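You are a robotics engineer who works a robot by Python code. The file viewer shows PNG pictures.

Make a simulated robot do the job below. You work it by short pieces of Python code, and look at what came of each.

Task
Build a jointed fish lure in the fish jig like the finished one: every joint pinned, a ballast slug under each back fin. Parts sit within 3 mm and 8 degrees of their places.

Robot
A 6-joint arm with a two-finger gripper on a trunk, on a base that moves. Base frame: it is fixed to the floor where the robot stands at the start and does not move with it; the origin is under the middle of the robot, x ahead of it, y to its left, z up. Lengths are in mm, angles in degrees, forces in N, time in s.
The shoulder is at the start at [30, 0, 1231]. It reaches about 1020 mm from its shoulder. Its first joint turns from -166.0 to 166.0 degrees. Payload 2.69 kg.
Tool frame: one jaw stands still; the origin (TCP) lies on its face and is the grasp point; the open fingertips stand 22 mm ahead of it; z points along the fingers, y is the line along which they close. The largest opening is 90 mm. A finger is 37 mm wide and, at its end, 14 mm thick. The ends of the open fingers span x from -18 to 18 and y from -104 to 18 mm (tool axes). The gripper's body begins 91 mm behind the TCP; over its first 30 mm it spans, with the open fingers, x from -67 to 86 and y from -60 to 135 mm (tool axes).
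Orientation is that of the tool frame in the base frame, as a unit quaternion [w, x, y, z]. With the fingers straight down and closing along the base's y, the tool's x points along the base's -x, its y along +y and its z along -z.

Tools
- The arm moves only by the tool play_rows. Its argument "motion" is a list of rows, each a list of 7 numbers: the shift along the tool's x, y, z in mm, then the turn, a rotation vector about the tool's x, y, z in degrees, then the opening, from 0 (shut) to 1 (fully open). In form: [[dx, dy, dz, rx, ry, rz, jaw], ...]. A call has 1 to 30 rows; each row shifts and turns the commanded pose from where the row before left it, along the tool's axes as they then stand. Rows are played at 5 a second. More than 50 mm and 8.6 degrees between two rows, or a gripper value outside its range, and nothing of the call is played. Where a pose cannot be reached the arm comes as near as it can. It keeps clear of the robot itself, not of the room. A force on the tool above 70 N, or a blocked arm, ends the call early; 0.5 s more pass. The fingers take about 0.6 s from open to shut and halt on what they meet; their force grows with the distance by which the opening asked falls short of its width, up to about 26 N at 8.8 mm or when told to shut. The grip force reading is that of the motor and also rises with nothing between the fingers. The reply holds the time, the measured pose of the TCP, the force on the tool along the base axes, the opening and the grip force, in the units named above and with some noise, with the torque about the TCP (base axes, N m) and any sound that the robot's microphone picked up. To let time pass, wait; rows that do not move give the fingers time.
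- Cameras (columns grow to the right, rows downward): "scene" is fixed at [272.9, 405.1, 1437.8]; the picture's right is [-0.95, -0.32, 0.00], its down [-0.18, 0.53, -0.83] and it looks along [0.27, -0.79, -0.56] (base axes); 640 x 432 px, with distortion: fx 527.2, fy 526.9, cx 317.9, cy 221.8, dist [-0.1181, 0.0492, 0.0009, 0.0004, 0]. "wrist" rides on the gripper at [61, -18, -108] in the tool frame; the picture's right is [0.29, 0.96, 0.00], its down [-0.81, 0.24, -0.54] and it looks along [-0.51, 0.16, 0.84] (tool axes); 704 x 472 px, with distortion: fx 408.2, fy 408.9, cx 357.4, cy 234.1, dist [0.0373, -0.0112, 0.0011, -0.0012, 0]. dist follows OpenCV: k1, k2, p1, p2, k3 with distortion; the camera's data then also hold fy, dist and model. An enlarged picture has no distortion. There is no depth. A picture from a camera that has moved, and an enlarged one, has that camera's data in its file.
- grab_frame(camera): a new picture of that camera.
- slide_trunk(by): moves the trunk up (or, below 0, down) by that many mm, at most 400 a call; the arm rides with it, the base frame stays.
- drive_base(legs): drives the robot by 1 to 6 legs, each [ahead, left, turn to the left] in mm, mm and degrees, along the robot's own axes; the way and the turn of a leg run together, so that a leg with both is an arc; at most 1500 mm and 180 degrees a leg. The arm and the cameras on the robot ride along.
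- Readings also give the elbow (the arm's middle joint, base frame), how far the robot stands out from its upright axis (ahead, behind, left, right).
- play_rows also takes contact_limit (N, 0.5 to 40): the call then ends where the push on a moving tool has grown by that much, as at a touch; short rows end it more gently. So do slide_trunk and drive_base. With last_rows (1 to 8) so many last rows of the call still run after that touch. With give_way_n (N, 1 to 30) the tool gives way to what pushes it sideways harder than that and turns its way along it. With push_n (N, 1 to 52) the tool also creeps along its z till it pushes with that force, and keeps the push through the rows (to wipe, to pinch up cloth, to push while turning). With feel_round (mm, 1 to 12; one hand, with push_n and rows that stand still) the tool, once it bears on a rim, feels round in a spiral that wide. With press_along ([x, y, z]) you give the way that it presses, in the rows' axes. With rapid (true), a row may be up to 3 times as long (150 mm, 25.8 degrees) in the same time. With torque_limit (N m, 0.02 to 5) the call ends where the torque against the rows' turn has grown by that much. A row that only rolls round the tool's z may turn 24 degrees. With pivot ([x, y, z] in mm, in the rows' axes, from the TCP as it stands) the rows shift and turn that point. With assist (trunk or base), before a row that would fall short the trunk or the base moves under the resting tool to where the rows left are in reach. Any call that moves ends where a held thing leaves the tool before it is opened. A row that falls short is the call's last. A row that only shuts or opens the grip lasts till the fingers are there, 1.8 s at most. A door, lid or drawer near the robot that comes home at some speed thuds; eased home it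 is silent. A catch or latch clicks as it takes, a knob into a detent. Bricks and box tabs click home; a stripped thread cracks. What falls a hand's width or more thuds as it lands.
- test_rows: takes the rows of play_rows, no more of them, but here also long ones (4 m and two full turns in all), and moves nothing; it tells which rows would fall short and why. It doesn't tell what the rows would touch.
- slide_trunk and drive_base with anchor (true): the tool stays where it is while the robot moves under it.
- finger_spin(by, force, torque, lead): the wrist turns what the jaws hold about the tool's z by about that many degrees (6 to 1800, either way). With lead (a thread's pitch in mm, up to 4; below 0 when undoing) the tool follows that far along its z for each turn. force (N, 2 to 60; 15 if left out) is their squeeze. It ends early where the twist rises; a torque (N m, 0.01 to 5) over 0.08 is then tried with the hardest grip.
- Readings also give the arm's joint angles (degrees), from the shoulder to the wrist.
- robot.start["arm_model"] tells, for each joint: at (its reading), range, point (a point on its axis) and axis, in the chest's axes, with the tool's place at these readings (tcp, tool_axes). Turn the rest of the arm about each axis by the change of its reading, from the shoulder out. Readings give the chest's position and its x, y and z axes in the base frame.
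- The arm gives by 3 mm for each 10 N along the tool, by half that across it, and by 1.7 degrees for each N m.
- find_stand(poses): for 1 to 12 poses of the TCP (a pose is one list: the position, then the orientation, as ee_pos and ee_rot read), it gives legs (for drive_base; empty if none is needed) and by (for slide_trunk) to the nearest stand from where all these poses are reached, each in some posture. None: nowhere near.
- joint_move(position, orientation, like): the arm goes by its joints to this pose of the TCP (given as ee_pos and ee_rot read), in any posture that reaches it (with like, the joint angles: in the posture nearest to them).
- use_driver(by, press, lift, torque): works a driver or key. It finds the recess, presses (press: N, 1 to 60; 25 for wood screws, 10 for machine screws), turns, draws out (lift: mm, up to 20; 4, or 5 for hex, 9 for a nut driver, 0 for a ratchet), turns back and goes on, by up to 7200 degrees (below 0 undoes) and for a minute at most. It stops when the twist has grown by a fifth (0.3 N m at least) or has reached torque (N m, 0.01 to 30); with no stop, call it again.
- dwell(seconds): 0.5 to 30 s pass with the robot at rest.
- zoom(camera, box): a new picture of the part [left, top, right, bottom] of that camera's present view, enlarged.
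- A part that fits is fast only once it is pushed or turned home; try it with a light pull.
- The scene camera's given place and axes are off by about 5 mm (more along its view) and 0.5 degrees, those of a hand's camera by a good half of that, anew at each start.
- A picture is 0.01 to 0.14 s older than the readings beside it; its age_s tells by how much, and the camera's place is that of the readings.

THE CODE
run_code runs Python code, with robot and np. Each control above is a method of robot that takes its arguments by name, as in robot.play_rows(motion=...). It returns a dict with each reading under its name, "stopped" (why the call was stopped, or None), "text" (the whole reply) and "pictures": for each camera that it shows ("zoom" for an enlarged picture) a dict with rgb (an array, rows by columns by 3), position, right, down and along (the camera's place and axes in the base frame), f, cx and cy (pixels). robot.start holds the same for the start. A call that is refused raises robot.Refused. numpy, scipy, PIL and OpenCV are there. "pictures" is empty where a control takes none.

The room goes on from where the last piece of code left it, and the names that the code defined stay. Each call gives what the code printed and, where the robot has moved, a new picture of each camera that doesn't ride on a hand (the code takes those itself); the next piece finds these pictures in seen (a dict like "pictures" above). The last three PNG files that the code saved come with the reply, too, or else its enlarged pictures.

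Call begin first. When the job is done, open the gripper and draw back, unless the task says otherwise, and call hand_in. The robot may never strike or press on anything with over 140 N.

Request:
begin()

```text
The code runs in /workdir/runs/start0.
time_s: 0.0
ee_pos: [186.9, -409.5, 1085.5]
ee_rot: [-0.001, 0.0, 1.0, 0.0]
contact_force: [-0.3, 0.2, 0.5]
wrist_torque: [-0.02, 0.0, -0.03]
gripper_width: 90.1
grip_force: 0.1
joint angles: [69.0, 20.1, 0.0, 122.5, 0.0, 37.3, -69.0]
elbow: [93.0, -164.3, 1600.4]
trunk travel left (down, up): [-300.0, 240.0]
robot x, y, heading: [0.1, 2.8, -0.1]
stands out: [281.0, 270.0, 270.0, 516.0]
chest position: [0.8, -3.5, 1230.3]
chest axes: [[1.0, 0.0, -0.0012], [0.0, 1.0, 0.002], [0.0012, -0.002, 1.0]]
at 0 s; pictures: scene
```

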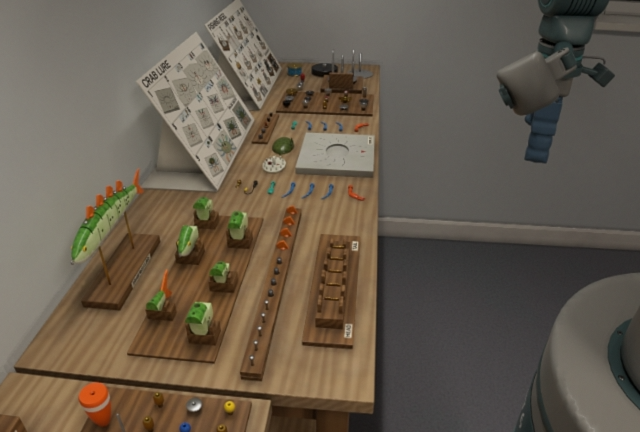

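```python
import json
from PIL import Image
s=robot.start
for k,v in s.items():
    if k not in('pictures',): print(k, v)
for c,p in s['pictures'].items():
    print(c,{k:v for k,v in p.items() if k!='rgb'})
z=robot.zoom(camera='scene',box=[40,150,260,330])
Image.fromarray(z['pictures']['zoom']['rgb']).save('a.png')
z=robot.zoom(camera='scene',box=[200,190,400,390])
Image.fromarray(z['pictures']['zoom']['rgb']).save('b.png')
print({k:v for k,v in z['pictures']['zoom'].items() if k!='rgb'})
w=robot.grab_frame(camera='wrist')
print(w['text'])
Image.fromarray(w['pictures']['wrist']['rgb']).save('c.png')
```

```text
stopped None
text time_s: 0.0
ee_pos: [186.9, -409.5, 1085.5]
ee_rot: [-0.001, 0.0, 1.0, 0.0]
contact_force: [-0.3, 0.2, 0.5]
wrist_torque: [-0.02, 0.0, -0.03]
gripper_width: 90.1
grip_force: 0.1
joint angles: [69.0, 20.1, 0.0, 122.5, 0.0, 37.3, -69.0]
elbow: [93.0, -164.3, 1600.4]
trunk travel left (down, up): [-300.0, 240.0]
robot x, y, heading: [0.1, 2.8, -0.1]
stands out: [281.0, 270.0, 270.0, 516.0]
chest position: [0.8, -3.5, 1230.3]
chest axes: [[1.0, 0.0, -0.0012], [0.0, 1.0, 0.002], [0.0012, -0.002, 1.0]]
time_s 0.0
ee_pos [186.9, -409.5, 1085.5]
ee_rot [-0.001, 0.0, 1.0, 0.0]
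contact_force [-0.3, 0.2, 0.5]
wrist_torque [-0.02, 0.0, -0.03]
gripper_width 90.1
grip_force 0.1
joint angles [69.0, 20.1, 0.0, 122.5, 0.0, 37.3, -69.0]
elbow [93.0, -164.3, 1600.4]
trunk travel left (down, up) [-300.0, 240.0]
robot x, y, heading [0.1, 2.8, -0.1]
stands out [281.0, 270.0, 270.0, 516.0]
chest position [0.8, -3.5, 1230.3]
chest axes [[1.0, 0.0, -0.0012], [0.0, 1.0, 0.002], [0.0012, -0.002, 1.0]]
arm_model {'at': [69.04, 20.14, 0.0, 122.48, -0.03, 37.31, -69.03], 'range': [[-164.0, 164.0], [-84.0, 118.0], [0.0, 0.0], [2.0, 147.0], [-164.0, 164.0], [-115.0, 115.0], [-172.0, 172.0]], 'point': [[28.8, 2.2, -172.4], [28.6, 2.5, 0.7], [43.4, -36.4, 115.0], [91.4, -161.8, 368.3], [128.7, -259.2, 297.3], [184.2, -404.0, 95.4], [184.3, -404.2, 25.4]], 'axis': [[0.0012, -0.002, -1.0], [0.9338, 0.3577, 0.0004], [0.0, 0.0, 0.0], [0.9338, 0.3577, 0.0004], [0.2181, -0.5685, -0.7932], [0.9337, 0.3581, 0.0001], [0.0013, -0.0032, -1.0]], 'slides': [False, False, False, False, False, False, False], 'tcp': [184.6, -404.7, -142.6], 'tool_axes': [[-1.0, -0.0001, -0.0013], [-0.0001, 1.0, -0.0032], [0.0013, -0.0032, -1.0]]}
scene {'position': array([ 272.9,  405.1, 1437.8]), 'right': array([-0.9467, -0.322 ,  0.    ]), 'down': array([-0.1788,  0.5256, -0.8318]), 'along': array([ 0.2679, -0.7874, -0.5551]), 'f': 527.2, 'cx': 317.9, 'cy': 221.8, 'fy': 526.9, 'dist': array([-0.1181,  0.0492,  0.0009,  0.0004,  0.    ]), 'model': 'radial', 'age_s': 0.08}
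wrist {'position': array([ 126. , -427.7, 1192.7]), 'right': array([-0.2893,  0.9573,  0.0022]), 'down': array([0.8089, 0.2433, 0.5354]), 'along': array([ 0.5119,  0.1566, -0.8447]), 'f': 408.2, 'cx': 357.4, 'cy': 234.1, 'fy': 408.9, 'dist': array([ 0.0373, -0.0112,  0.0011, -0.0012,  0.    ]), 'model': 'radial', 'age_s': 0.022}
{'position': array([ 272.9,  405.1, 1437.8]), 'right': array([-0.9467, -0.322 ,  0.    ]), 'down': array([-0.1788,  0.5256, -0.8318]), 'along': array([ 0.2679, -0.7874, -0.5551]), 'f': 1129.5, 'cx': 359.3, 'cy': 68.5, 'age_s': 0.08}
taken
at 0 s; pictures: a.png, b.png, c.png
```

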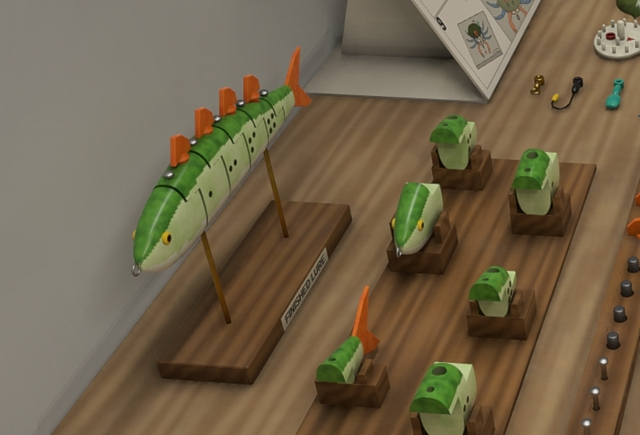

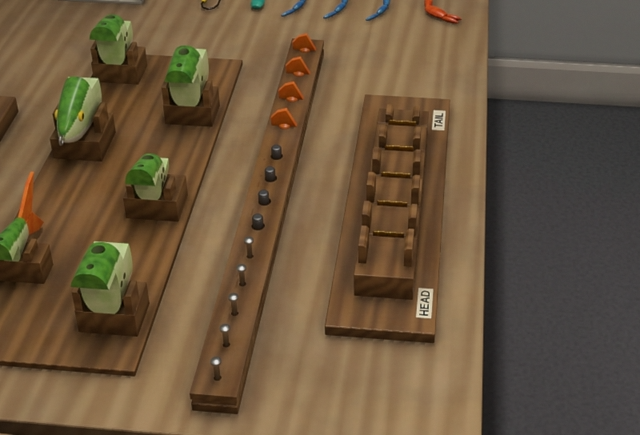

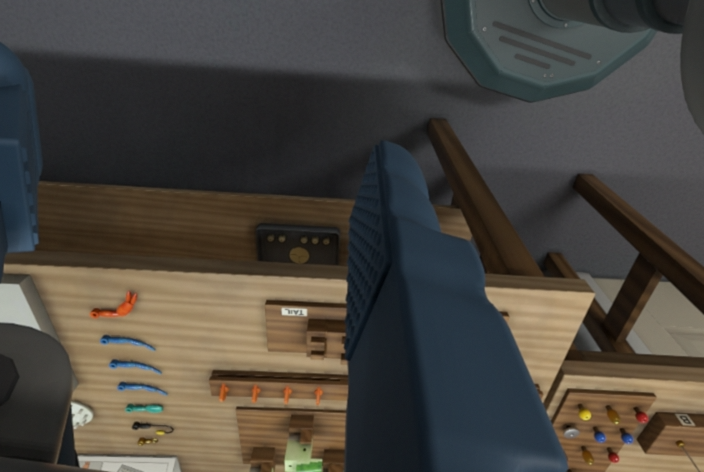

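```python
def Z(box,name,cam='scene'):
    z=robot.zoom(camera=cam,box=box)
    Image.fromarray(z['pictures']['zoom']['rgb']).save(name)
    return z['pictures']['zoom']
z1=Z([55,160,170,275],'a.png')
z2=Z([140,185,270,275],'b.png')
z3=Z([130,255,260,355],'c.png')
```

```text
at 0 s; pictures: a.png, b.png, c.png
```

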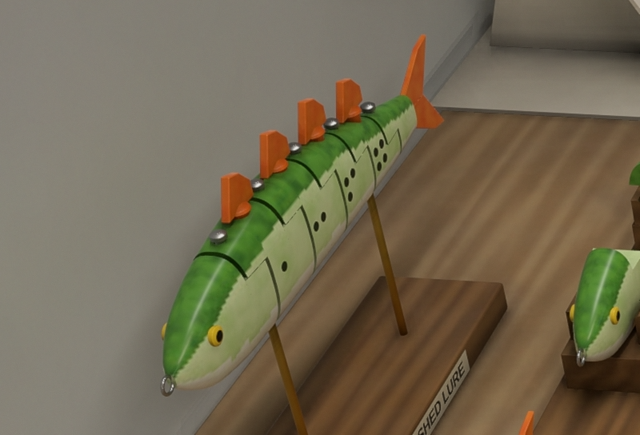

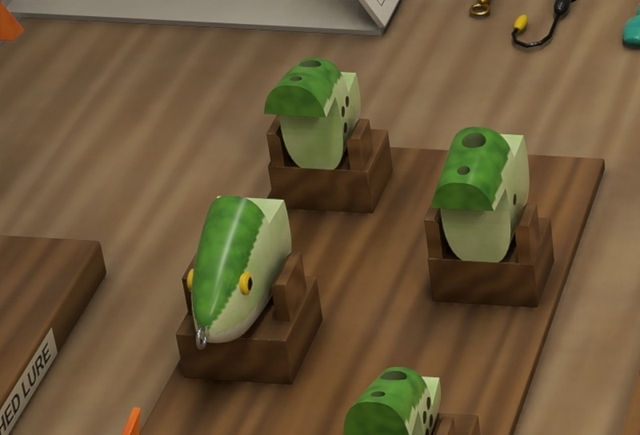

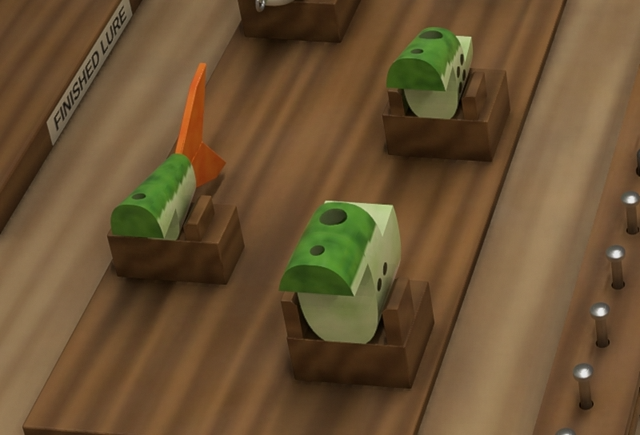

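```python
z4=Z([280,230,390,350],'a.png')
z5=Z([240,200,320,300],'b.png')
z6=Z([220,285,300,385],'c.png')
```

```text
at 0 s; pictures: a.png, b.png, c.png
```

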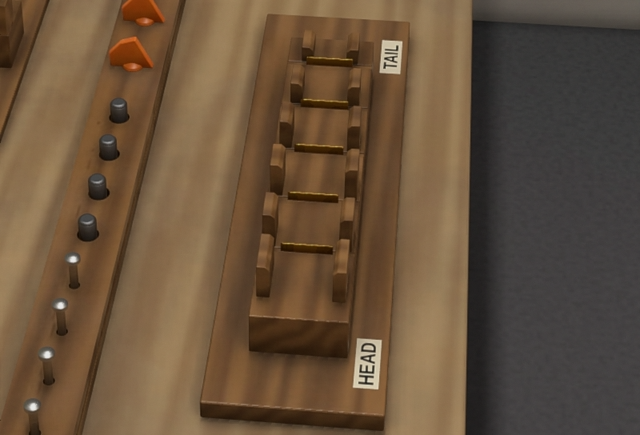

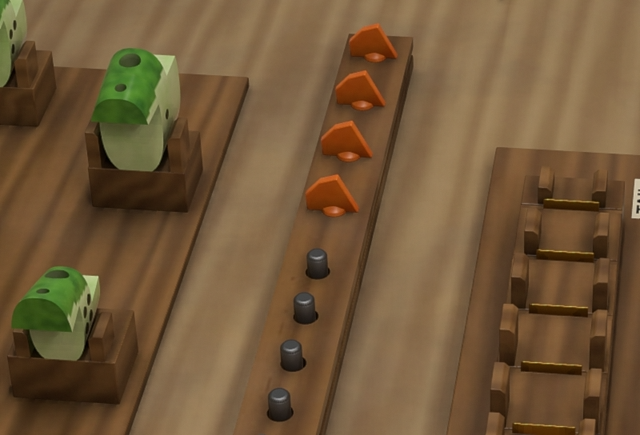

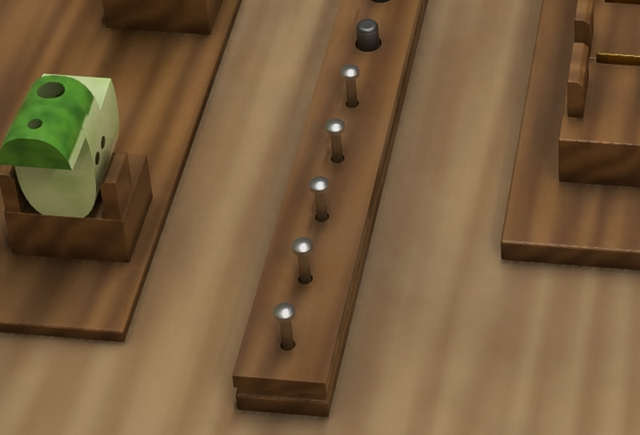

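```python
import cv2
from scipy.spatial.transform import Rotation as Rot
def ray(p,u,v):
    f=p['f']; fy=p.get('fy',f)
    if 'dist' in p and p['dist'] is not None:
        K=np.array([[f,0,p['cx']],[0,fy,p['cy']],[0,0,1.]])
        x,y=cv2.undistortPointsIter(np.array([[[u,v]]],float),K,np.array(p['dist'],float),None,None,(3,50,1e-9))[0,0]
    else:
        x,y=(u-p['cx'])/f,(v-p['cy'])/fy
    d=x*np.array(p['right'])+y*np.array(p['down'])+np.array(p['along'])
    return np.array(p['position'],float), d/np.linalg.norm(d)
def onz(p,u,v,z):
    o,d=ray(p,u,v); return o+d*(z-o[2])/d[2]
def proj(p,X):
    X=np.atleast_2d(np.array(X,float))-p['position']
    R=np.array([p['right'],p['down'],p['along']])
    c=X@R.T
    f=p['f']; fy=p.get('fy',f)
    K=np.array([[f,0,p['cx']],[0,fy,p['cy']],[0,0,1.]])
    d=np.array(p['dist'],float) if 'dist' in p else np.zeros(5)
    return cv2.projectPoints(c,np.zeros(3),np.zeros(3),K,d)[0][:,0]
def tri(obs):
    A=np.zeros((3,3));b=np.zeros(3);rs=[]
    for p,u,v in obs:
        o,d=ray(p,u,v);M=np.eye(3)-np.outer(d,d);A+=M;b+=M@o;rs.append((o,M))
    X=np.linalg.solve(A,b)
    return X,[round(float(np.linalg.norm(M@(X-o))),2) for o,M in rs]
np.set_printoptions(precision=2,suppress=True,linewidth=160)
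S0=s['pictures']['scene'];W0=w['pictures']['wrist']
print('TAIL label',tri([(z4,391,57),(W0,294,312)]))
print('claw',tri([(S0,350,188),(W0,94,314)]))
print('table corner',tri([(S0,373,403),(W0,594,294)]))
z=Z([480,0,640,170],'a.png')
```

```text
TAIL label (array([ 471.45, -400.87,  830.16]), [0.72, 0.72])
claw (array([ 545.8 , -627.01,  823.65]), [1.74, 1.74])
table corner (array([351.47, -64.31, 817.08]), [1.33, 1.33])
at 0 s; pictures: a.png
```

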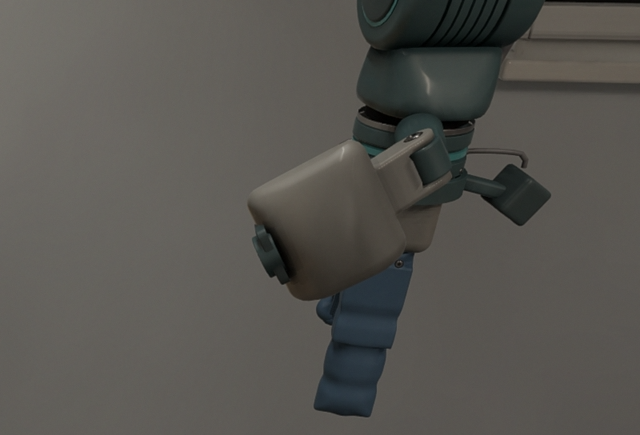

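```python
for n,(u,v,zz) in dict(edge1=(373,403,820),edge2=(378,200,820),edge3=(380,66,820),left=(17,367,820),jigHL=(304,341,830),jigHR=(352,345,830),jigTL=(320,234,830),jigTR=(359,236,830),
   rackA=(252,374,835),rackB=(294,209,835),head=(188,238,870),s3=(203,204,870),s1=(238,220,875),s4=(220,268,865),s2=(200,312,875),tail=(157,298,860),lure_nose=(73,262,930),lure_tail=(138,185,930)).items():
    print(n,onz(S0,u,v,zz))
print(robot.test_rows(motion=[[ -300,150,0,0,0,0,1]])['text'])
```

```text
edge1 [349.83 -61.45 820.  ]
edge2 [ 471.32 -598.78  820.  ]
edge3 [  693.99 -1579.66   820.  ]
left [880.41  59.33 820.  ]
jigHL [ 478.97 -133.28  830.  ]
jigHR [ 405.85 -149.19  830.  ]
jigTL [ 548.03 -416.62  830.  ]
jigTR [ 472.05 -435.1   830.  ]
rackA [526.26 -43.02 835.  ]
rackB [ 628.1  -480.22  835.  ]
head [ 759.14 -270.63  870.  ]
s3 [ 791.95 -386.77  870.  ]
s1 [ 693.2  -349.33  875.  ]
s4 [ 663.82 -215.69  865.  ]
s2 [635.92 -97.46 875.  ]
tail [ 729.18 -116.3   860.  ]
lure_nose [850.41 -80.5  930.  ]
lure_tail [ 895.7  -324.98  930.  ]
every row is in reach
at 0 s; pictures: scene
```

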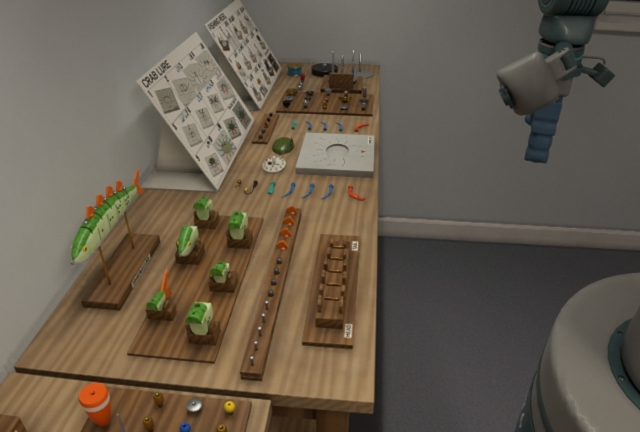

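```python
r=robot.drive_base(legs=[[0,0,12.8],[0,-380,0]])
print(r['text'])
```

```text
time_s: 3.6
ee_pos: [356.8, -726.5, 1085.5]
ee_rot: [-0.001, -0.112, 0.994, 0.001]
contact_force: [1.0, -0.2, 0.5]
wrist_torque: [0.01, 0.01, -0.01]
gripper_width: 90.1
grip_force: 0.0
joint angles: [69.1, 20.2, 0.0, 122.4, -0.1, 37.4, -69.0]
elbow: [209.7, -509.3, 1595.9]
trunk travel left (down, up): [-300.0, 240.0]
robot x, y, heading: [83.4, -364.7, 12.7]
stands out: [280.0, 270.0, 270.0, 517.0]
chest position: [85.6, -369.1, 1230.7]
chest axes: [[0.9749, 0.2228, -0.0012], [-0.2228, 0.9749, 0.0023], [0.0017, -0.002, 1.0]]
at 4 s; pictures: scene
```

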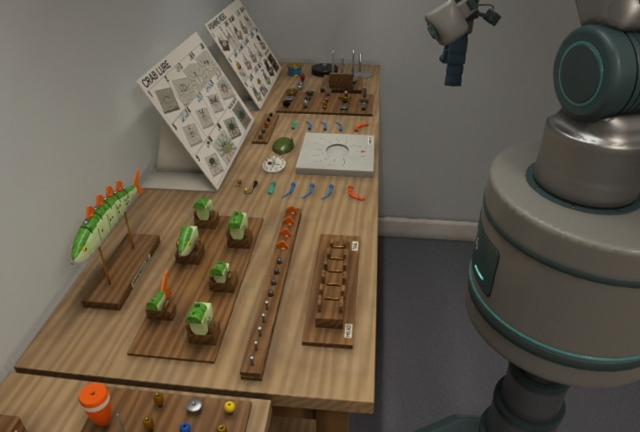

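```python
TH=np.radians(12.75)
RW=np.array([[np.cos(TH),-np.sin(TH),0],[np.sin(TH),np.cos(TH),0],[0,0,1]])  # W->base
def toW(X): return np.array(X,float)@RW
def toB(X): return np.array(X,float)@RW.T
def q2R(q): return Rot.from_quat([q[1],q[2],q[3],q[0]]).as_matrix()
def R2q(R):
    q=Rot.from_matrix(R).as_quat(); return [float(q[3]),float(q[0]),float(q[1]),float(q[2])]
ST={'r':r,'jaw':1.0}
def poseW(r=None):
    r=r or ST['r']
    return toW(r['ee_pos']), RW.T@q2R(r['ee_rot'])
def Rz(d): return Rot.from_euler('z',d,degrees=True).as_matrix()
def Rx(d): return Rot.from_euler('x',d,degrees=True).as_matrix()
def Ry(d): return Rot.from_euler('y',d,degrees=True).as_matrix()
R0=np.array([[0,-1,0],[-1,0,0],[0,0,-1.]])  # columns: tool x=-b, y=-a, z=down
def mkrows(p0,Ra,p1,Rb,jaw,step=40,astep=8):
    rv=Rot.from_matrix(Ra.T@Rb).as_rotvec(degrees=True)
    n=max(1,int(np.ceil(np.linalg.norm(p1-p0)/step)),int(np.ceil(np.linalg.norm(rv)/astep)))
    rows=[];R=Ra.copy();dR=Rot.from_rotvec(rv/n,degrees=True).as_matrix()
    for i in range(n):
        d=R.T@((p1-p0)/n); rows.append([*map(float,d),*map(float,rv/n),float(jaw)]); R=R@dR
    return rows
def brief(r=None):
    r=r or ST['r'];p,R=poseW(r)
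    print('t',r['time_s'],'p',p,'rot',Rot.from_matrix(R@R0.T).as_rotvec(degrees=True),'F',toW(r['contact_force']),'w',r['gripper_width'],'g',r['grip_force'],'stop',r['stopped'])
def play(rows,**k):
    for i in range(0,len(rows),30):
        r=robot.play_rows(motion=rows[i:i+30],**k); ST['r']=r
        if r['stopped']: print('STOP',r['stopped']); break
    ST['jaw']=rows[-1][6]
    return r
def go(p,R=None,jaw=None,step=40,astep=8,**k):
    p0,Ra=poseW()
    if R is None: R=Ra
    if jaw is None: jaw=ST['jaw']
    return play(mkrows(p0,Ra,np.array(p,float),R,jaw,step,astep),**k)
def Wp(p):
    q=dict(p)
    for k in('position','right','down','along'): q[k]=toW(p[k])
    return q
print(poseW())
for n,X in dict(jigHL=[478.97,-133.28,830],jigTR=[472.05,-435.1,830],rackA=[526.26,-43.02,835],rackB=[628.1,-480.22,835],head=[759.14,-270.63,870],s3=[791.95,-386.77,870],s1=[693.2,-349.33,875],s4=[663.82,-215.69,865],s2=[635.92,-97.46,875],tail=[729.18,-116.3,860],nose=[850,-80,930],lt=[895,-325,930]).items(): print(n,toW(X))
r=go([420,-500,1060],R0)
print(r['text']);brief();print(r['pictures'].keys())
w=robot.grab_frame(camera='wrist');print(w.keys())
Image.fromarray(w['pictures']['wrist']['rgb']).save('a.png')
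```

```text
(array([ 187.67, -787.33, 1085.5 ]), array([[-1., -0., -0.],
       [-0.,  1.,  0.],
       [ 0.,  0., -1.]]))
jigHL [ 437.75 -235.7   830.  ]
jigTR [ 364.38 -528.55  830.  ]
rackA [ 503.79 -158.1   835.  ]
rackB [ 506.63 -607.    835.  ]
head [ 680.69 -431.5   870.  ]
s3 [ 687.06 -552.01  870.  ]
s1 [ 599.01 -493.7   875.  ]
s4 [ 599.85 -356.87  865.  ]
s2 [ 598.73 -235.4   875.  ]
tail [ 685.53 -274.36  860.  ]
nose [ 811.39 -265.62  930.  ]
lt [ 801.2  -514.51  930.  ]
time_s: 7.0
ee_pos: [517.3, -392.8, 1060.3]
ee_rot: [-0.002, 0.781, -0.624, -0.001]
contact_force: [0.0, 0.3, 0.5]
wrist_torque: [-0.02, 0.02, 0.01]
gripper_width: 90.1
grip_force: 0.1
joint angles: [17.5, 19.8, 0.0, 128.9, 0.5, 31.1, -107.8]
elbow: [288.5, -372.9, 1599.9]
joints allow a turn about the tool's z of: [280.0, -60.0]
trunk travel left (down, up): [-300.0, 240.0]
robot x, y, heading: [83.4, -364.5, 12.7]
stands out: [525.0, 270.0, 270.0, 270.0]
chest position: [86.7, -367.5, 1230.2]
chest axes: [[0.9748, 0.2229, -0.0022], [-0.2229, 0.9748, 0.0006], [0.0023, -0.0001, 1.0]]
t 7.0 p [ 417.85 -497.28 1060.3 ] rot [ 0.23 -0.11  0.  ] F [0.07 0.29 0.5 ] w 90.1 g 0.1 stop None
dict_keys([])
dict_keys(['stopped', 'text', 'taken', 'pictures'])
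at 7 s; pictures: scene, a.png
```

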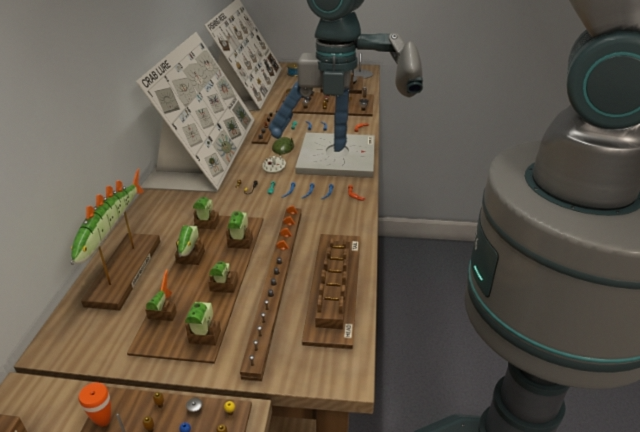

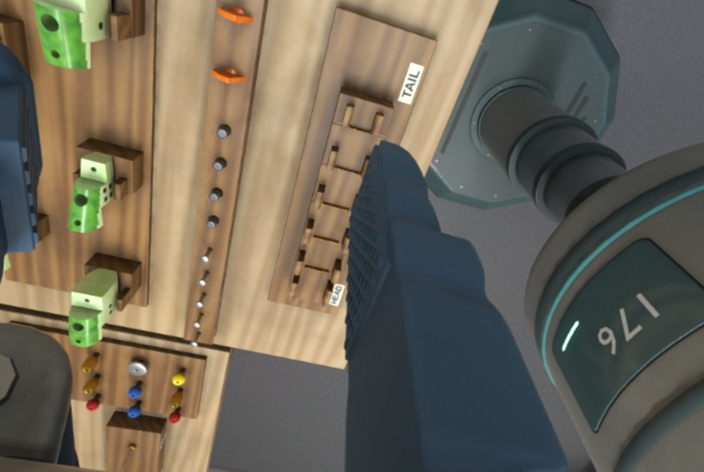

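```python
def snap(cam='wrist',box=None):
    if box is None: p=robot.grab_frame(camera=cam)['pictures'][cam]
    else: p=robot.zoom(camera=cam,box=[float(x) for x in box])['pictures']['zoom']
    q=Wp(p); q['tp'],q['tR']=poseW(); q['cam']=cam
    return q
def save(p,name):
    Image.fromarray(p['rgb'] if isinstance(p,dict) else p).save(name)
def hold(jaw=None,n=2):
    if jaw is None: jaw=ST['jaw']
    return play([[0,0,0,0,0,0,float(jaw)]]*n)
go([560,-200,1060],R0);brief()
G={}
ims=[];ims2=[]
for j in (0.5,0.33,0.12,0.0):
    hold(j,3);brief()
    sc=Wp(S0);c=proj(sc,poseW()[0]+[20,0,30])[0]
    a=snap('scene',[c[0]-70,c[1]-50,c[0]+70,c[1]+50]);b=snap()
    G[j]=(a,b,ST['r']['gripper_width']);ims.append(a['rgb']);ims2.append(b['rgb'])
save(np.vstack([np.hstack(ims[:2]),np.hstack(ims[2:])]),'a.png')
save(np.vstack([np.hstack(ims2[:2]),np.hstack(ims2[2:])]),'b.png')
```

```text
t 9.4 p [ 562.01 -199.14 1060.8 ] rot [-0.23  0.11  0.  ] F [-0.31 -0.44  0.3 ] w 90.1 g 0.1 stop None
t 11.4 p [ 561.99 -199.65 1061.2 ] rot [-0.3  0.2  0. ] F [-0.2   0.04  0.  ] w 45.3 g 0.1 stop None
t 12.3 p [ 562.84 -199.54 1060.  ] rot [-0.45  0.38  0.07] F [0.24 0.15 0.4 ] w 29.2 g 0.0 stop None
t 13.5 p [ 562.8  -199.73 1059.2 ] rot [-0.45  0.38  0.07] F [ 0.05 -1.14  0.  ] w 10.6 g 0.0 stop None
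t 14.5 p [ 562.77 -199.83 1058.8 ] rot [-0.5  -0.11  0.16] F [ 0.06  0.7  -0.4 ] w 0.0 g 18.7 stop None
at 15 s; pictures: scene, a.png, b.png
```

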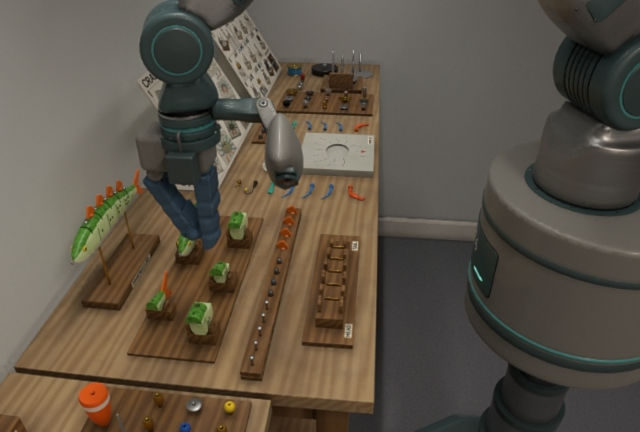

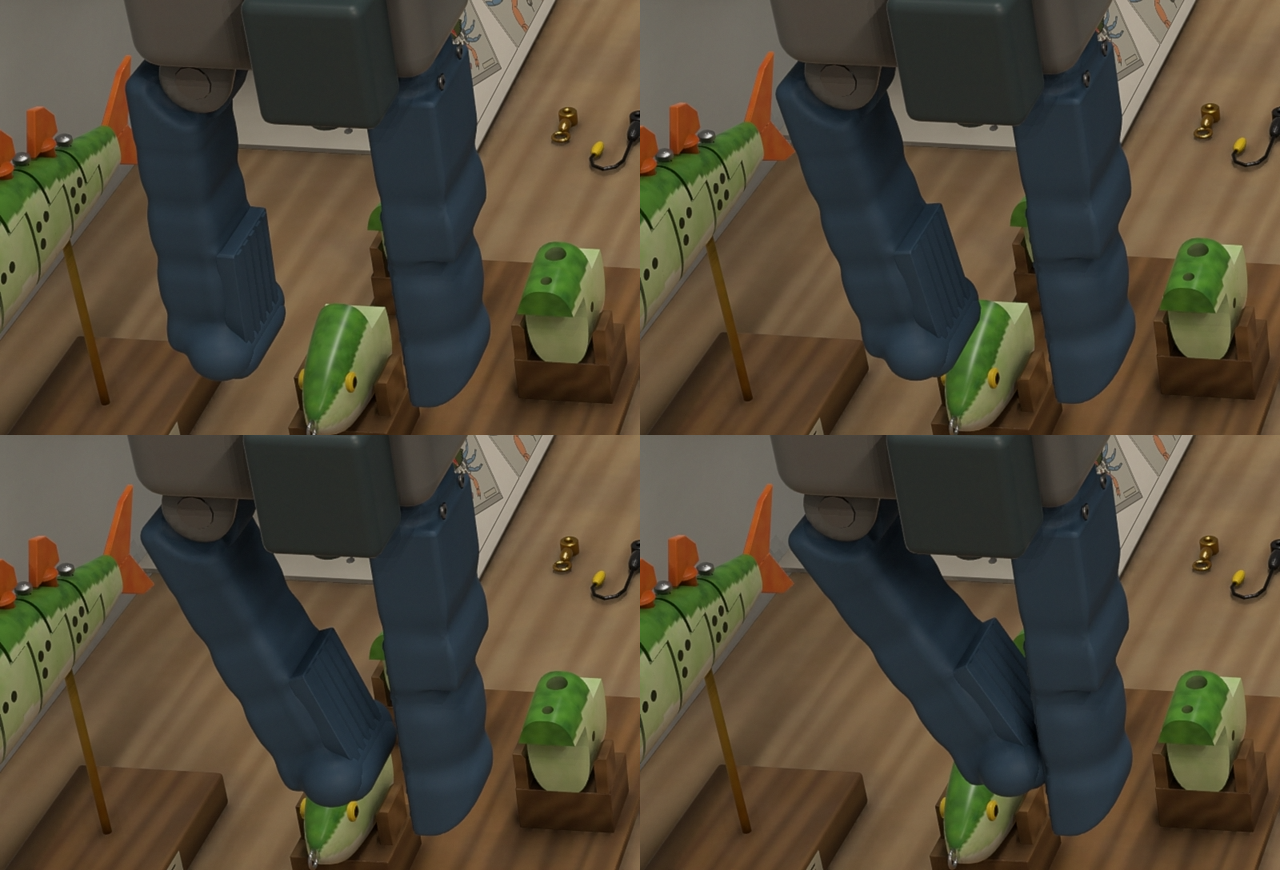

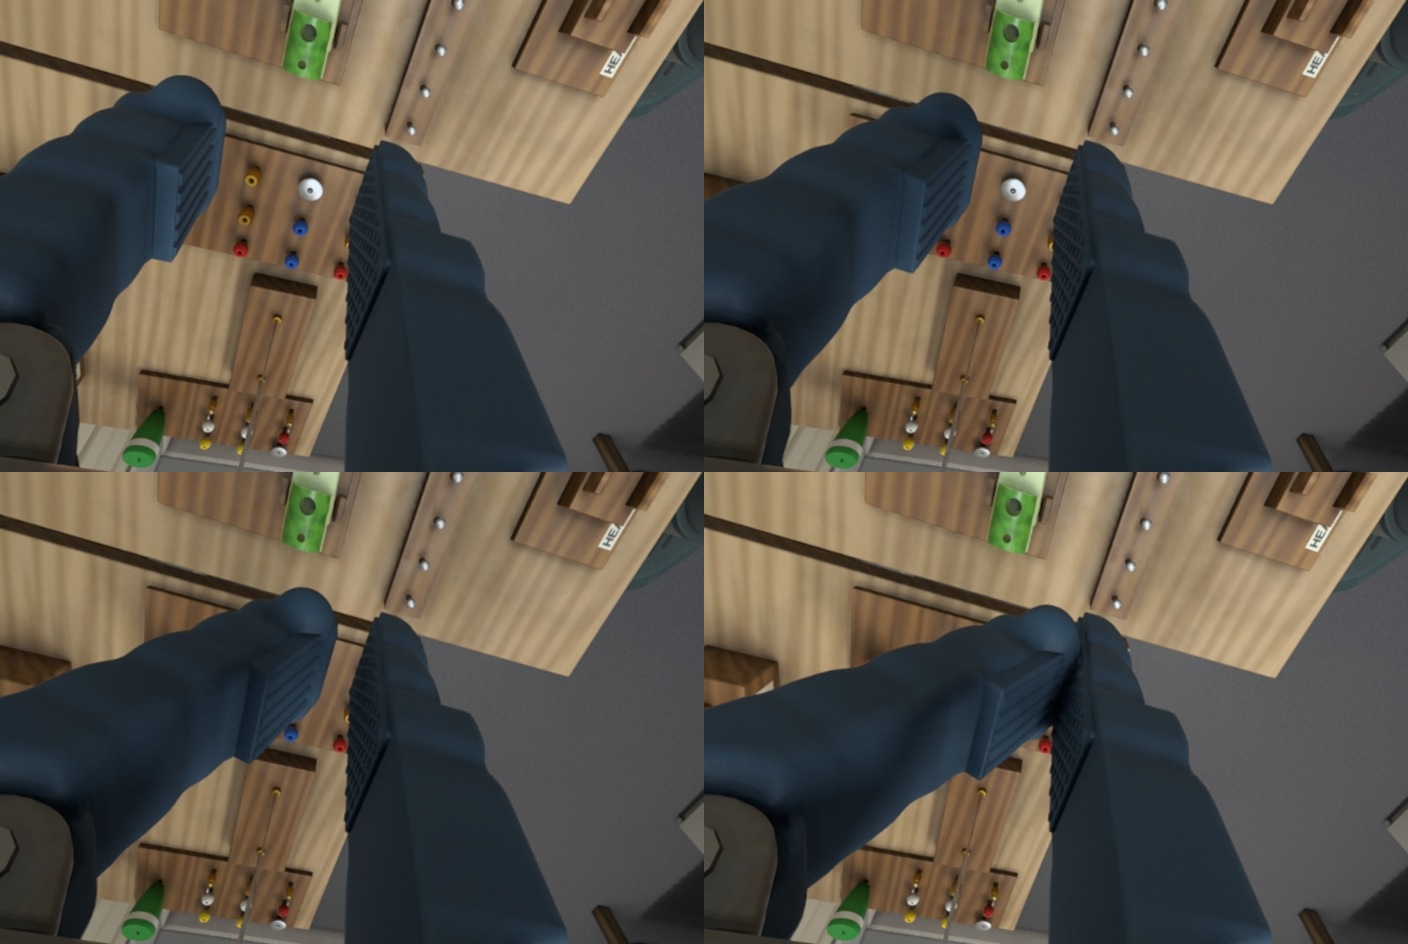

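```python
hold(0.5,3)
def track(p0,p1,box=(500,20,690,200)):
    g0=cv2.cvtColor(p0['rgb'],cv2.COLOR_RGB2GRAY).astype(np.float32);g1=cv2.cvtColor(p1['rgb'],cv2.COLOR_RGB2GRAY).astype(np.float32)
    l,t,r_,b=box
    return np.array(cv2.phaseCorrelate(g0[t:b,l:r_],g1[t:b,l:r_],cv2.createHanningWindow((r_-l,b-t),cv2.CV_32F))[0])
p0=snap()
for i in range(8):
    hold(0.5,2);brief();p=snap();print('   ',track(p0,p),p['position'],p['along']*100)
for i in range(4):
    ST['r']=robot.dwell(seconds=0.5);brief();p=snap();print('   ',track(p0,p),p['position'],p['along']*100)
for i in range(4):
    p=snap();print('   ',track(p0,p),p['position'],p['along']*100)
print(ST['r']['text'])
```

```text
t 16.2 p [ 562.39 -200.15 1059.1 ] rot [-0.57 -0.02  0.16] F [-0.19  0.97  0.  ] w 44.6 g 0.0 stop None
    [0.06 0.01] [ 580.73 -260.49 1167.9 ] [-15.37  50.56 -84.89]
t 16.7 p [ 562.39 -200.15 1059.1 ] rot [-0.57 -0.02  0.16] F [ 0.26  0.25 -0.7 ] w 44.6 g 0.1 stop None
    [0.05 0.01] [ 580.73 -260.49 1167.9 ] [-15.38  50.56 -84.89]
t 17.2 p [ 562.39 -200.15 1059.1 ] rot [-0.57 -0.02  0.16] F [-0.65 -0.16 -0.1 ] w 44.6 g 0.2 stop None
    [ 0.04 -0.  ] [ 580.73 -260.49 1167.9 ] [-15.38  50.56 -84.89]
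t 17.7 p [ 562.39 -200.15 1059.1 ] rot [-0.57 -0.02  0.16] F [-0.69  0.57  0.2 ] w 44.6 g 0.1 stop None
    [ 0.1  -0.09] [ 580.73 -260.49 1167.9 ] [-15.38  50.56 -84.89]
t 18.2 p [ 562.39 -200.15 1059.1 ] rot [-0.57 -0.02  0.16] F [ 0.2  -1.38  0.4 ] w 44.6 g 0.0 stop None
    [0.05 0.04] [ 580.73 -260.49 1167.9 ] [-15.38  50.56 -84.89]
t 18.7 p [ 562.39 -200.15 1059.1 ] rot [-0.57 -0.02  0.16] F [-0.84  0.81  1.  ] w 44.6 g 0.1 stop None
    [0.   0.01] [ 580.73 -260.49 1167.9 ] [-15.38  50.56 -84.89]
t 19.2 p [ 562.39 -200.15 1059.1 ] rot [-0.57 -0.02  0.16] F [0.04 0.2  0.1 ] w 44.6 g 0.1 stop None
    [ 0.   -0.03] [ 580.73 -260.49 1167.9 ] [-15.38  50.56 -84.89]
t 19.7 p [ 562.39 -200.15 1059.1 ] rot [-0.57 -0.02  0.16] F [-1.06  0.75 -0.3 ] w 44.6 g 0.1 stop None
    [ 0.05 -0.06] [ 580.73 -260.49 1167.9 ] [-15.38  50.56 -84.89]
t 20.2 p [ 562.39 -200.15 1059.1 ] rot [-0.57 -0.02  0.16] F [0.37 0.74 0.  ] w 44.6 g 0.1 stop None
    [0.05 0.02] [ 580.73 -260.49 1167.9 ] [-15.38  50.56 -84.89]
t 20.7 p [ 562.39 -200.15 1059.1 ] rot [-0.57 -0.02  0.16] F [0.18 0.78 0.2 ] w 44.6 g 0.2 stop None
    [0.08 0.03] [ 580.73 -260.49 1167.9 ] [-15.38  50.56 -84.89]
t 21.2 p [ 562.39 -200.15 1059.1 ] rot [-0.57 -0.02  0.16] F [0.43 0.52 0.5 ] w 44.6 g 0.0 stop None
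    [0.01 0.01] [ 580.73 -260.49 1167.9 ] [-15.38  50.56 -84.89]
t 21.8 p [ 562.39 -200.15 1059.1 ] rot [-0.57 -0.02  0.16] F [ 0.38 -0.6   0.2 ] w 44.6 g 0.0 stop None
    [0.09 0.05] [ 580.73 -260.49 1167.9 ] [-15.38  50.56 -84.89]
    [ 0.04 -0.02] [ 580.73 -260.49 1167.9 ] [-15.38  50.56 -84.89]
    [ 0.04 -0.02] [ 580.73 -260.49 1167.9 ] [-15.38  50.56 -84.89]
    [ 0.01 -0.01] [ 580.73 -260.49 1167.9 ] [-15.38  50.56 -84.89]
    [0.06 0.  ] [ 580.73 -260.49 1167.9 ] [-15.38  50.56 -84.89]
time_s: 21.8
ee_pos: [592.7, -71.1, 1059.1]
ee_rot: [0.003, 0.782, -0.623, 0.004]
contact_force: [0.5, -0.5, 0.2]
mean force: [0.09, 0.2, -0.25]
wrist_torque: [0.01, 0.02, 0.01]
gripper_width: 44.6
grip_force: 0.0
joint angles: [-18.4, 35.2, 0.0, 100.4, -0.7, 44.4, -71.0]
elbow: [340.4, -224.1, 1538.8]
trunk travel left (down, up): [-300.0, 240.0]
robot x, y, heading: [83.4, -364.5, 12.7]
stands out: [626.0, 270.0, 270.0, 270.0]
chest position: [86.1, -365.1, 1230.7]
chest axes: [[0.9749, 0.2228, -0.0032], [-0.2228, 0.9749, -0.0009], [0.0029, 0.0016, 1.0]]
at 22 s; pictures: scene
```

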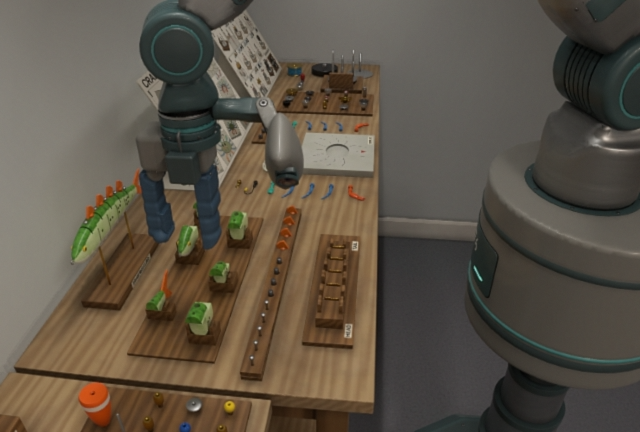

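```python
p0=snap()
for i in range(6):
    play([[0,0,0,0,0,0,0.4 if i%2==0 else 0.5]]*2);brief();p=snap();print('   ',track(p0,p))
for i in range(8):
    play([[0,0,1 if i%2==0 else -1,0,0,0,0.5]]);brief();p=snap();print('   ',track(p0,p))
for i in range(6):
    play([[0,0,10 if i%2==0 else -10,0,0,0,0.5]]);brief();p=snap();print('   ',track(p0,p))
```

```text
t 22.6 p [ 562.52 -199.16 1058.7 ] rot [-0.55  0.14 -0.09] F [-0.43  0.82  0.  ] w 35.6 g 0.1 stop None
    [ 0.47 -0.88]
t 23.4 p [ 562.86 -199.44 1059.4 ] rot [-0.13  0.34  0.  ] F [0.75 0.14 0.  ] w 44.6 g 0.0 stop None
    [ 1.4  -3.04]
t 24.1 p [ 561.23 -200.3  1059.3 ] rot [-0.21  0.27  0.  ] F [ 0.35 -0.28  0.1 ] w 35.9 g 0.1 stop None
    [ 0.02 -2.83]
t 24.9 p [ 562.43 -199.55 1061.3 ] rot [-0.2   0.43  0.  ] F [-0.26 -0.25 -0.4 ] w 44.9 g 0.1 stop None
    [-0.23 -2.25]
t 25.8 p [ 562.7  -199.71 1060.9 ] rot [-0.23  0.11  0.  ] F [-0.32  0.38 -0.1 ] w 35.7 g 0.1 stop None
    [-0.5  -1.78]
t 26.6 p [ 562.05 -198.95 1061.2 ] rot [-0.23  0.11  0.  ] F [0.63 0.98 0.1 ] w 45.0 g 0.1 stop None
    [-0.1  -2.63]
t 27.1 p [ 561.55 -199.35 1058.1 ] rot [-0.23  0.11  0.  ] F [ 0.19  0.37 -0.6 ] w 45.0 g 0.1 stop None
    [ 0.93 -2.01]
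t 27.5 p [ 561.03 -201.18 1061.1 ] rot [-0.23  0.11  0.  ] F [ 0.08 -0.53 -0.4 ] w 45.0 g 0.0 stop None
    [-0.97 -2.32]
t 28.1 p [ 560.82 -199.39 1058.4 ] rot [-0.23  0.11  0.  ] F [-0.48 -0.3  -0.4 ] w 45.0 g 0.0 stop None
    [-0.28 -1.85]
t 28.6 p [ 561.33 -200.32 1059.6 ] rot [-0.23  0.11  0.  ] F [0.28 0.35 0.  ] w 45.0 g 0.1 stop None
    [-0.3  -1.78]
t 29.3 p [ 560.41 -200.32 1058.9 ] rot [-0.23  0.11  0.  ] F [-0.98  0.22 -0.2 ] w 45.0 g 0.0 stop None
    [-0.56 -2.87]
t 29.8 p [ 560.87 -200.53 1059.1 ] rot [-0.23  0.11  0.  ] F [0.7  0.36 0.2 ] w 45.0 g 0.1 stop None
    [-0.11 -2.5 ]
t 30.2 p [ 561.17 -200.59 1057.5 ] rot [-0.23  0.11  0.  ] F [0.66 0.67 0.3 ] w 45.0 g 0.1 stop None
    [-0.09 -2.36]
t 30.9 p [ 561.27 -201.03 1058.8 ] rot [-0.23  0.11  0.  ] F [-0.77  0.69  0.1 ] w 45.0 g 0.1 stop None
    [-1.17 -2.15]
t 31.6 p [ 560.8  -200.41 1049.3 ] rot [-0.23  0.11  0.  ] F [-0.56  0.23 -0.8 ] w 45.0 g 0.1 stop None
    [4.59 0.55]
t 32.2 p [ 560.16 -200.98 1060.3 ] rot [-0.23  0.11  0.07] F [ 0.8  -0.08 -0.3 ] w 45.0 g 0.1 stop None
    [-2.54 -1.91]
t 32.9 p [ 559.87 -199.99 1049.2 ] rot [-0.14  0.18  0.07] F [0.16 0.27 0.3 ] w 45.0 g 0.0 stop None
    [ 4.98 -0.17]
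t 33.5 p [ 561.54 -201.19 1059.9 ] rot [-0.14  0.18  0.07] F [ 1.02 -0.03  1.  ] w 45.0 g 0.1 stop None
    [-0.38 -1.91]
t 34.2 p [ 561.33 -201.25 1049.3 ] rot [-0.14  0.18  0.07] F [ 0.94  0.09 -0.4 ] w 45.0 g 0.1 stop None
    [6.22 1.23]
t 34.8 p [ 560.06 -202.29 1059.2 ] rot [-0.23  0.11  0.07] F [ 0.86 -0.71  0.8 ] w 45.0 g 0.0 stop None
    [-2.47 -1.46]
at 35 s; pictures: scene
```

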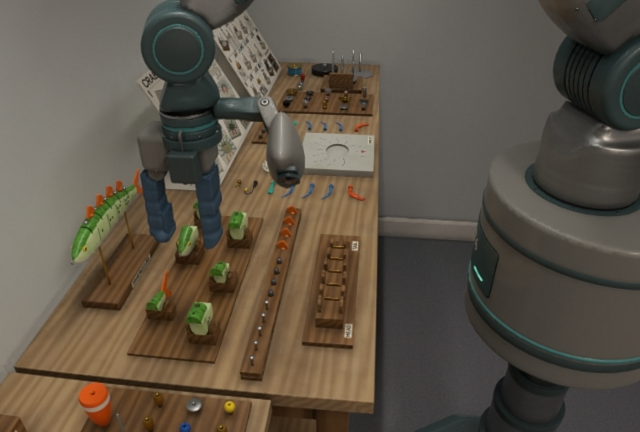

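```python
SC=Wp(S0)
P=np.array([480,-180,1120.])
d=P+[15,0,0]-SC['position'];d/=np.linalg.norm(d)
y=np.array([-1.,0,0]);y-=d*(y@d);y/=np.linalg.norm(y)
Rp=np.column_stack([d,y,np.cross(d,y)]);print(Rp)
p0,Ra=poseW()
rows=mkrows(p0,Ra,P,Rp,0.5)
print(robot.test_rows(motion=rows)['text'])
play(rows);brief()
ims=[];GP={}
for j in (0.4,0.3,0.2,0.11,0.05,0.0):
    hold(j,3);brief()
    tp,tR=poseW()
    c=proj(SC,tp+tR@[0,-20,-10])[0]
    a=snap('scene',[c[0]-54,c[1]-37,c[0]+54,c[1]+37]);b=snap()
    GP[j]=(a,b,ST['r']['gripper_width'])
    im=a['rgb'].copy()
    for yy in range(-60,21,10):
        for zz in range(-40,31,10):
            u,v=proj(a,tp+tR@[0,yy,zz])[0]
            cv2.circle(im,(int(round(u)),int(round(v))),2,(255,0,0) if (yy==0 or zz==0) else (255,255,0),-1)
    ims.append(im)
save(np.vstack([np.hstack(ims[:2]),np.hstack(ims[2:4]),np.hstack(ims[4:])]),'a.png')
```

```text
[[ 0.22 -0.97  0.  ]
 [-0.83 -0.19  0.53]
 [-0.51 -0.12 -0.85]]
every row is in reach
t 36.4 p [ 480.93 -178.65 1121.2 ] rot [31.28 -3.58 12.55] F [ 0.56 -0.23  0.  ] w 45.0 g 0.0 stop None
t 37.3 p [ 479.98 -177.41 1121.4 ] rot [31.37 -3.67 12.48] F [-0.81 -0.84  0.5 ] w 35.6 g 0.0 stop None
t 38.3 p [ 480.26 -177.98 1121.2 ] rot [31.39 -3.51 12.48] F [-0.01  1.75  1.5 ] w 27.0 g 0.1 stop None
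t 39.3 p [ 479.84 -177.58 1121.2 ] rot [31.4  -3.51 12.32] F [ 0.51 -0.93  0.2 ] w 17.6 g 0.0 stop None
t 40.3 p [ 479.26 -177.86 1120.7 ] rot [31.4  -3.51 12.32] F [-0.23  0.36 -0.1 ] w 9.6 g 0.0 stop None
t 41.7 p [ 479.62 -177.63 1120.7 ] rot [31.21 -3.65 12.65] F [ 0.2  -0.46  0.1 ] w 5.2 g 0.0 stop None
t 42.7 p [ 479.51 -176.79 1120.9 ] rot [31.28 -3.58 12.55] F [ 0.66  0.67 -0.6 ] w 0.0 g 18.0 stop None
at 43 s; pictures: scene, a.png
```

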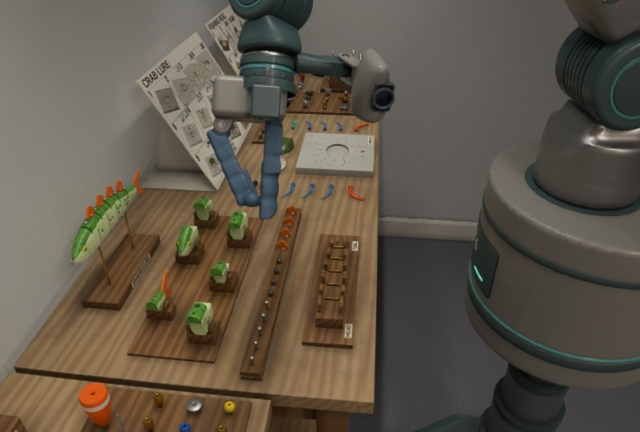

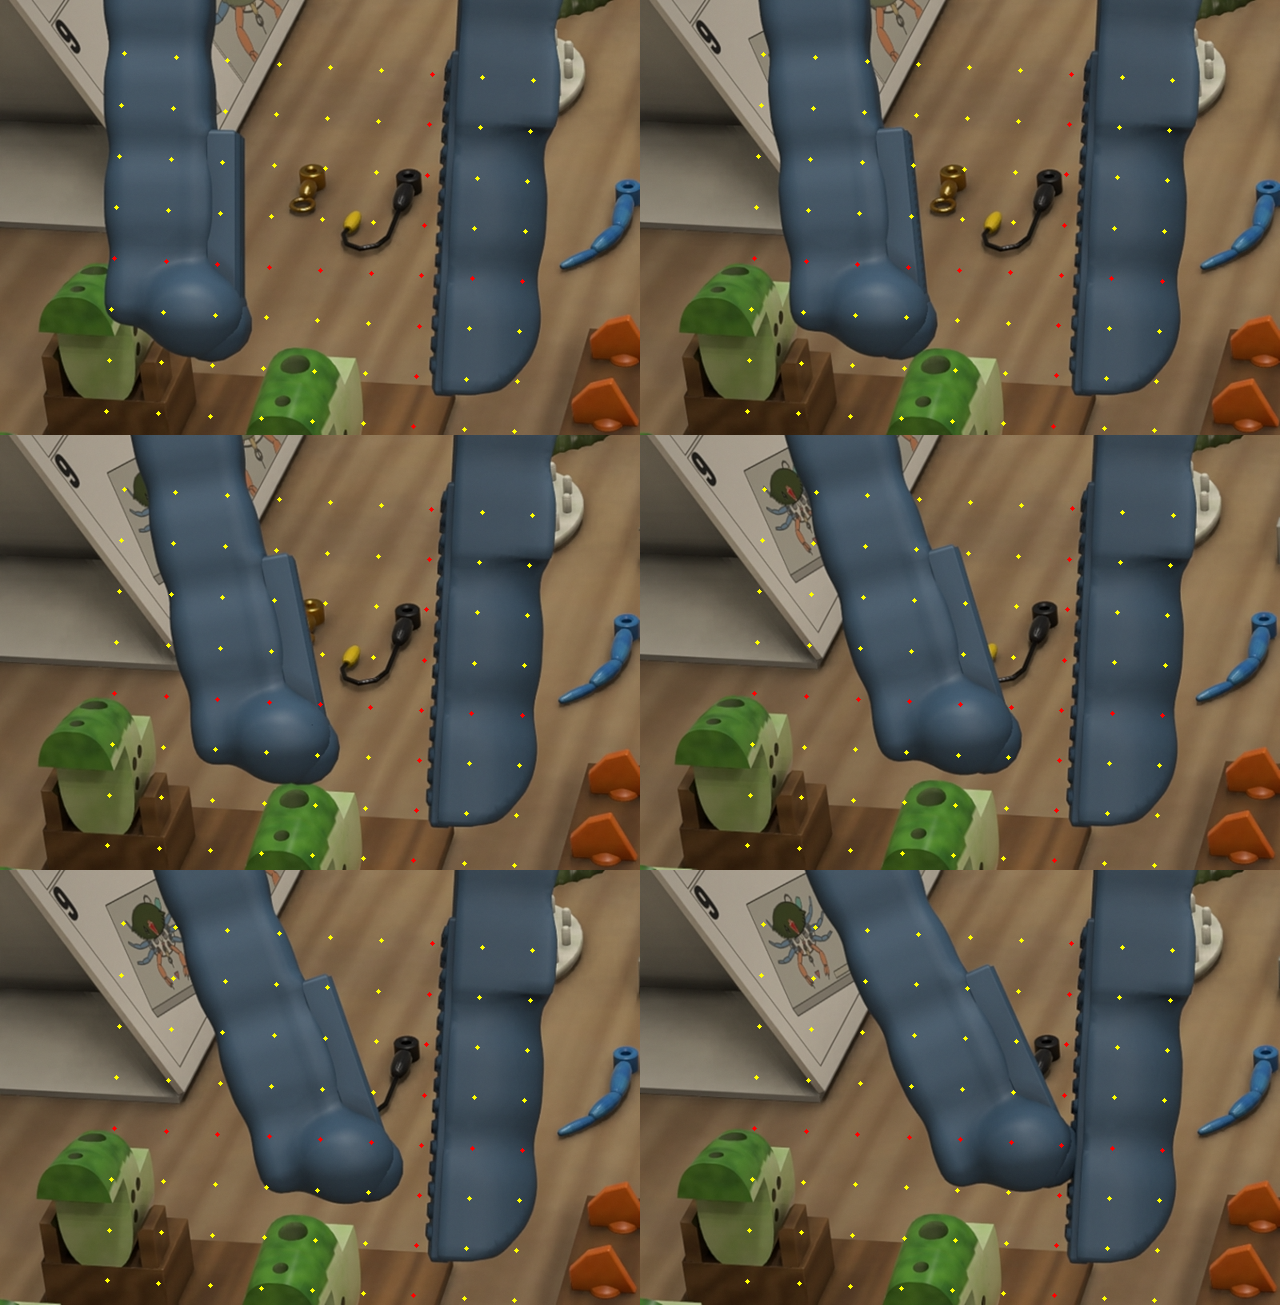

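```python
PC=np.array([61,-18,-108.])
ws=[g[1] for g in GP.values()]+[g[1] for g in G.values()]+[p0]*0
def camR(p): 
    M=np.column_stack([p['right'],p['down'],p['along']]);U,_,V=np.linalg.svd(M);return U@V
RC=Rot.from_matrix([p['tR'].T@camR(p) for p in ws]).mean().as_matrix()
PC=np.mean([p['tR'].T@(p['position']-p['tp']) for p in ws],0)
print(RC*100,PC,np.std([p['tR'].T@(p['position']-p['tp']) for p in ws],0))
WN={k:ws[0][k] for k in('f','fy','cx','cy','dist')}
def lookpose(X,R,dist,uv=(300,110)):
    d=np.array([(uv[0]-WN['cx'])/WN['f'],(uv[1]-WN['cy'])/WN['f'],1]);d/=np.linalg.norm(d)
    return np.array(X,float)-R@RC@d*dist-R@PC
def zoomat(X,half=60,cam='wrist',base=None):
    base=base or (snap() if cam=='wrist' else SC)
    c=proj(base,X)[0];W_,H_=(704,472) if cam=='wrist' else (640,432)
    hw=half;hh=half*H_/W_
    u=np.clip(c[0],hw,W_-hw);v=np.clip(c[1],hh,H_-hh)
    return snap(cam,[u-hw,v-hh,u+hw,v+hh])
hold(1.0,3)
P=lookpose([440,-390,845],R0,260,(260,160));print(P)
go(P,R0);brief()
V1=snap();save(V1,'a.png')
V1z=zoomat([400,-400,850],130);save(V1z,'b.png')
V1y=zoomat([505,-420,845],130);save(V1y,'c.png')
```

```text
[[ 28.82 -80.82 -51.36]
 [ 95.76  24.32  15.46]
 [ -0.   -53.63  84.4 ]] [  60.86  -18.43 -106.45] [0.38 0.67 0.76]
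[ 392.18 -437.63  973.  ]
t 46.8 p [ 395.46 -439.    969.6 ] rot [ 0.07 -0.09  0.07] F [0.64 0.57 0.  ] w 89.8 g 0.1 stop None
at 47 s; pictures: scene, a.png, b.png, c.png
```

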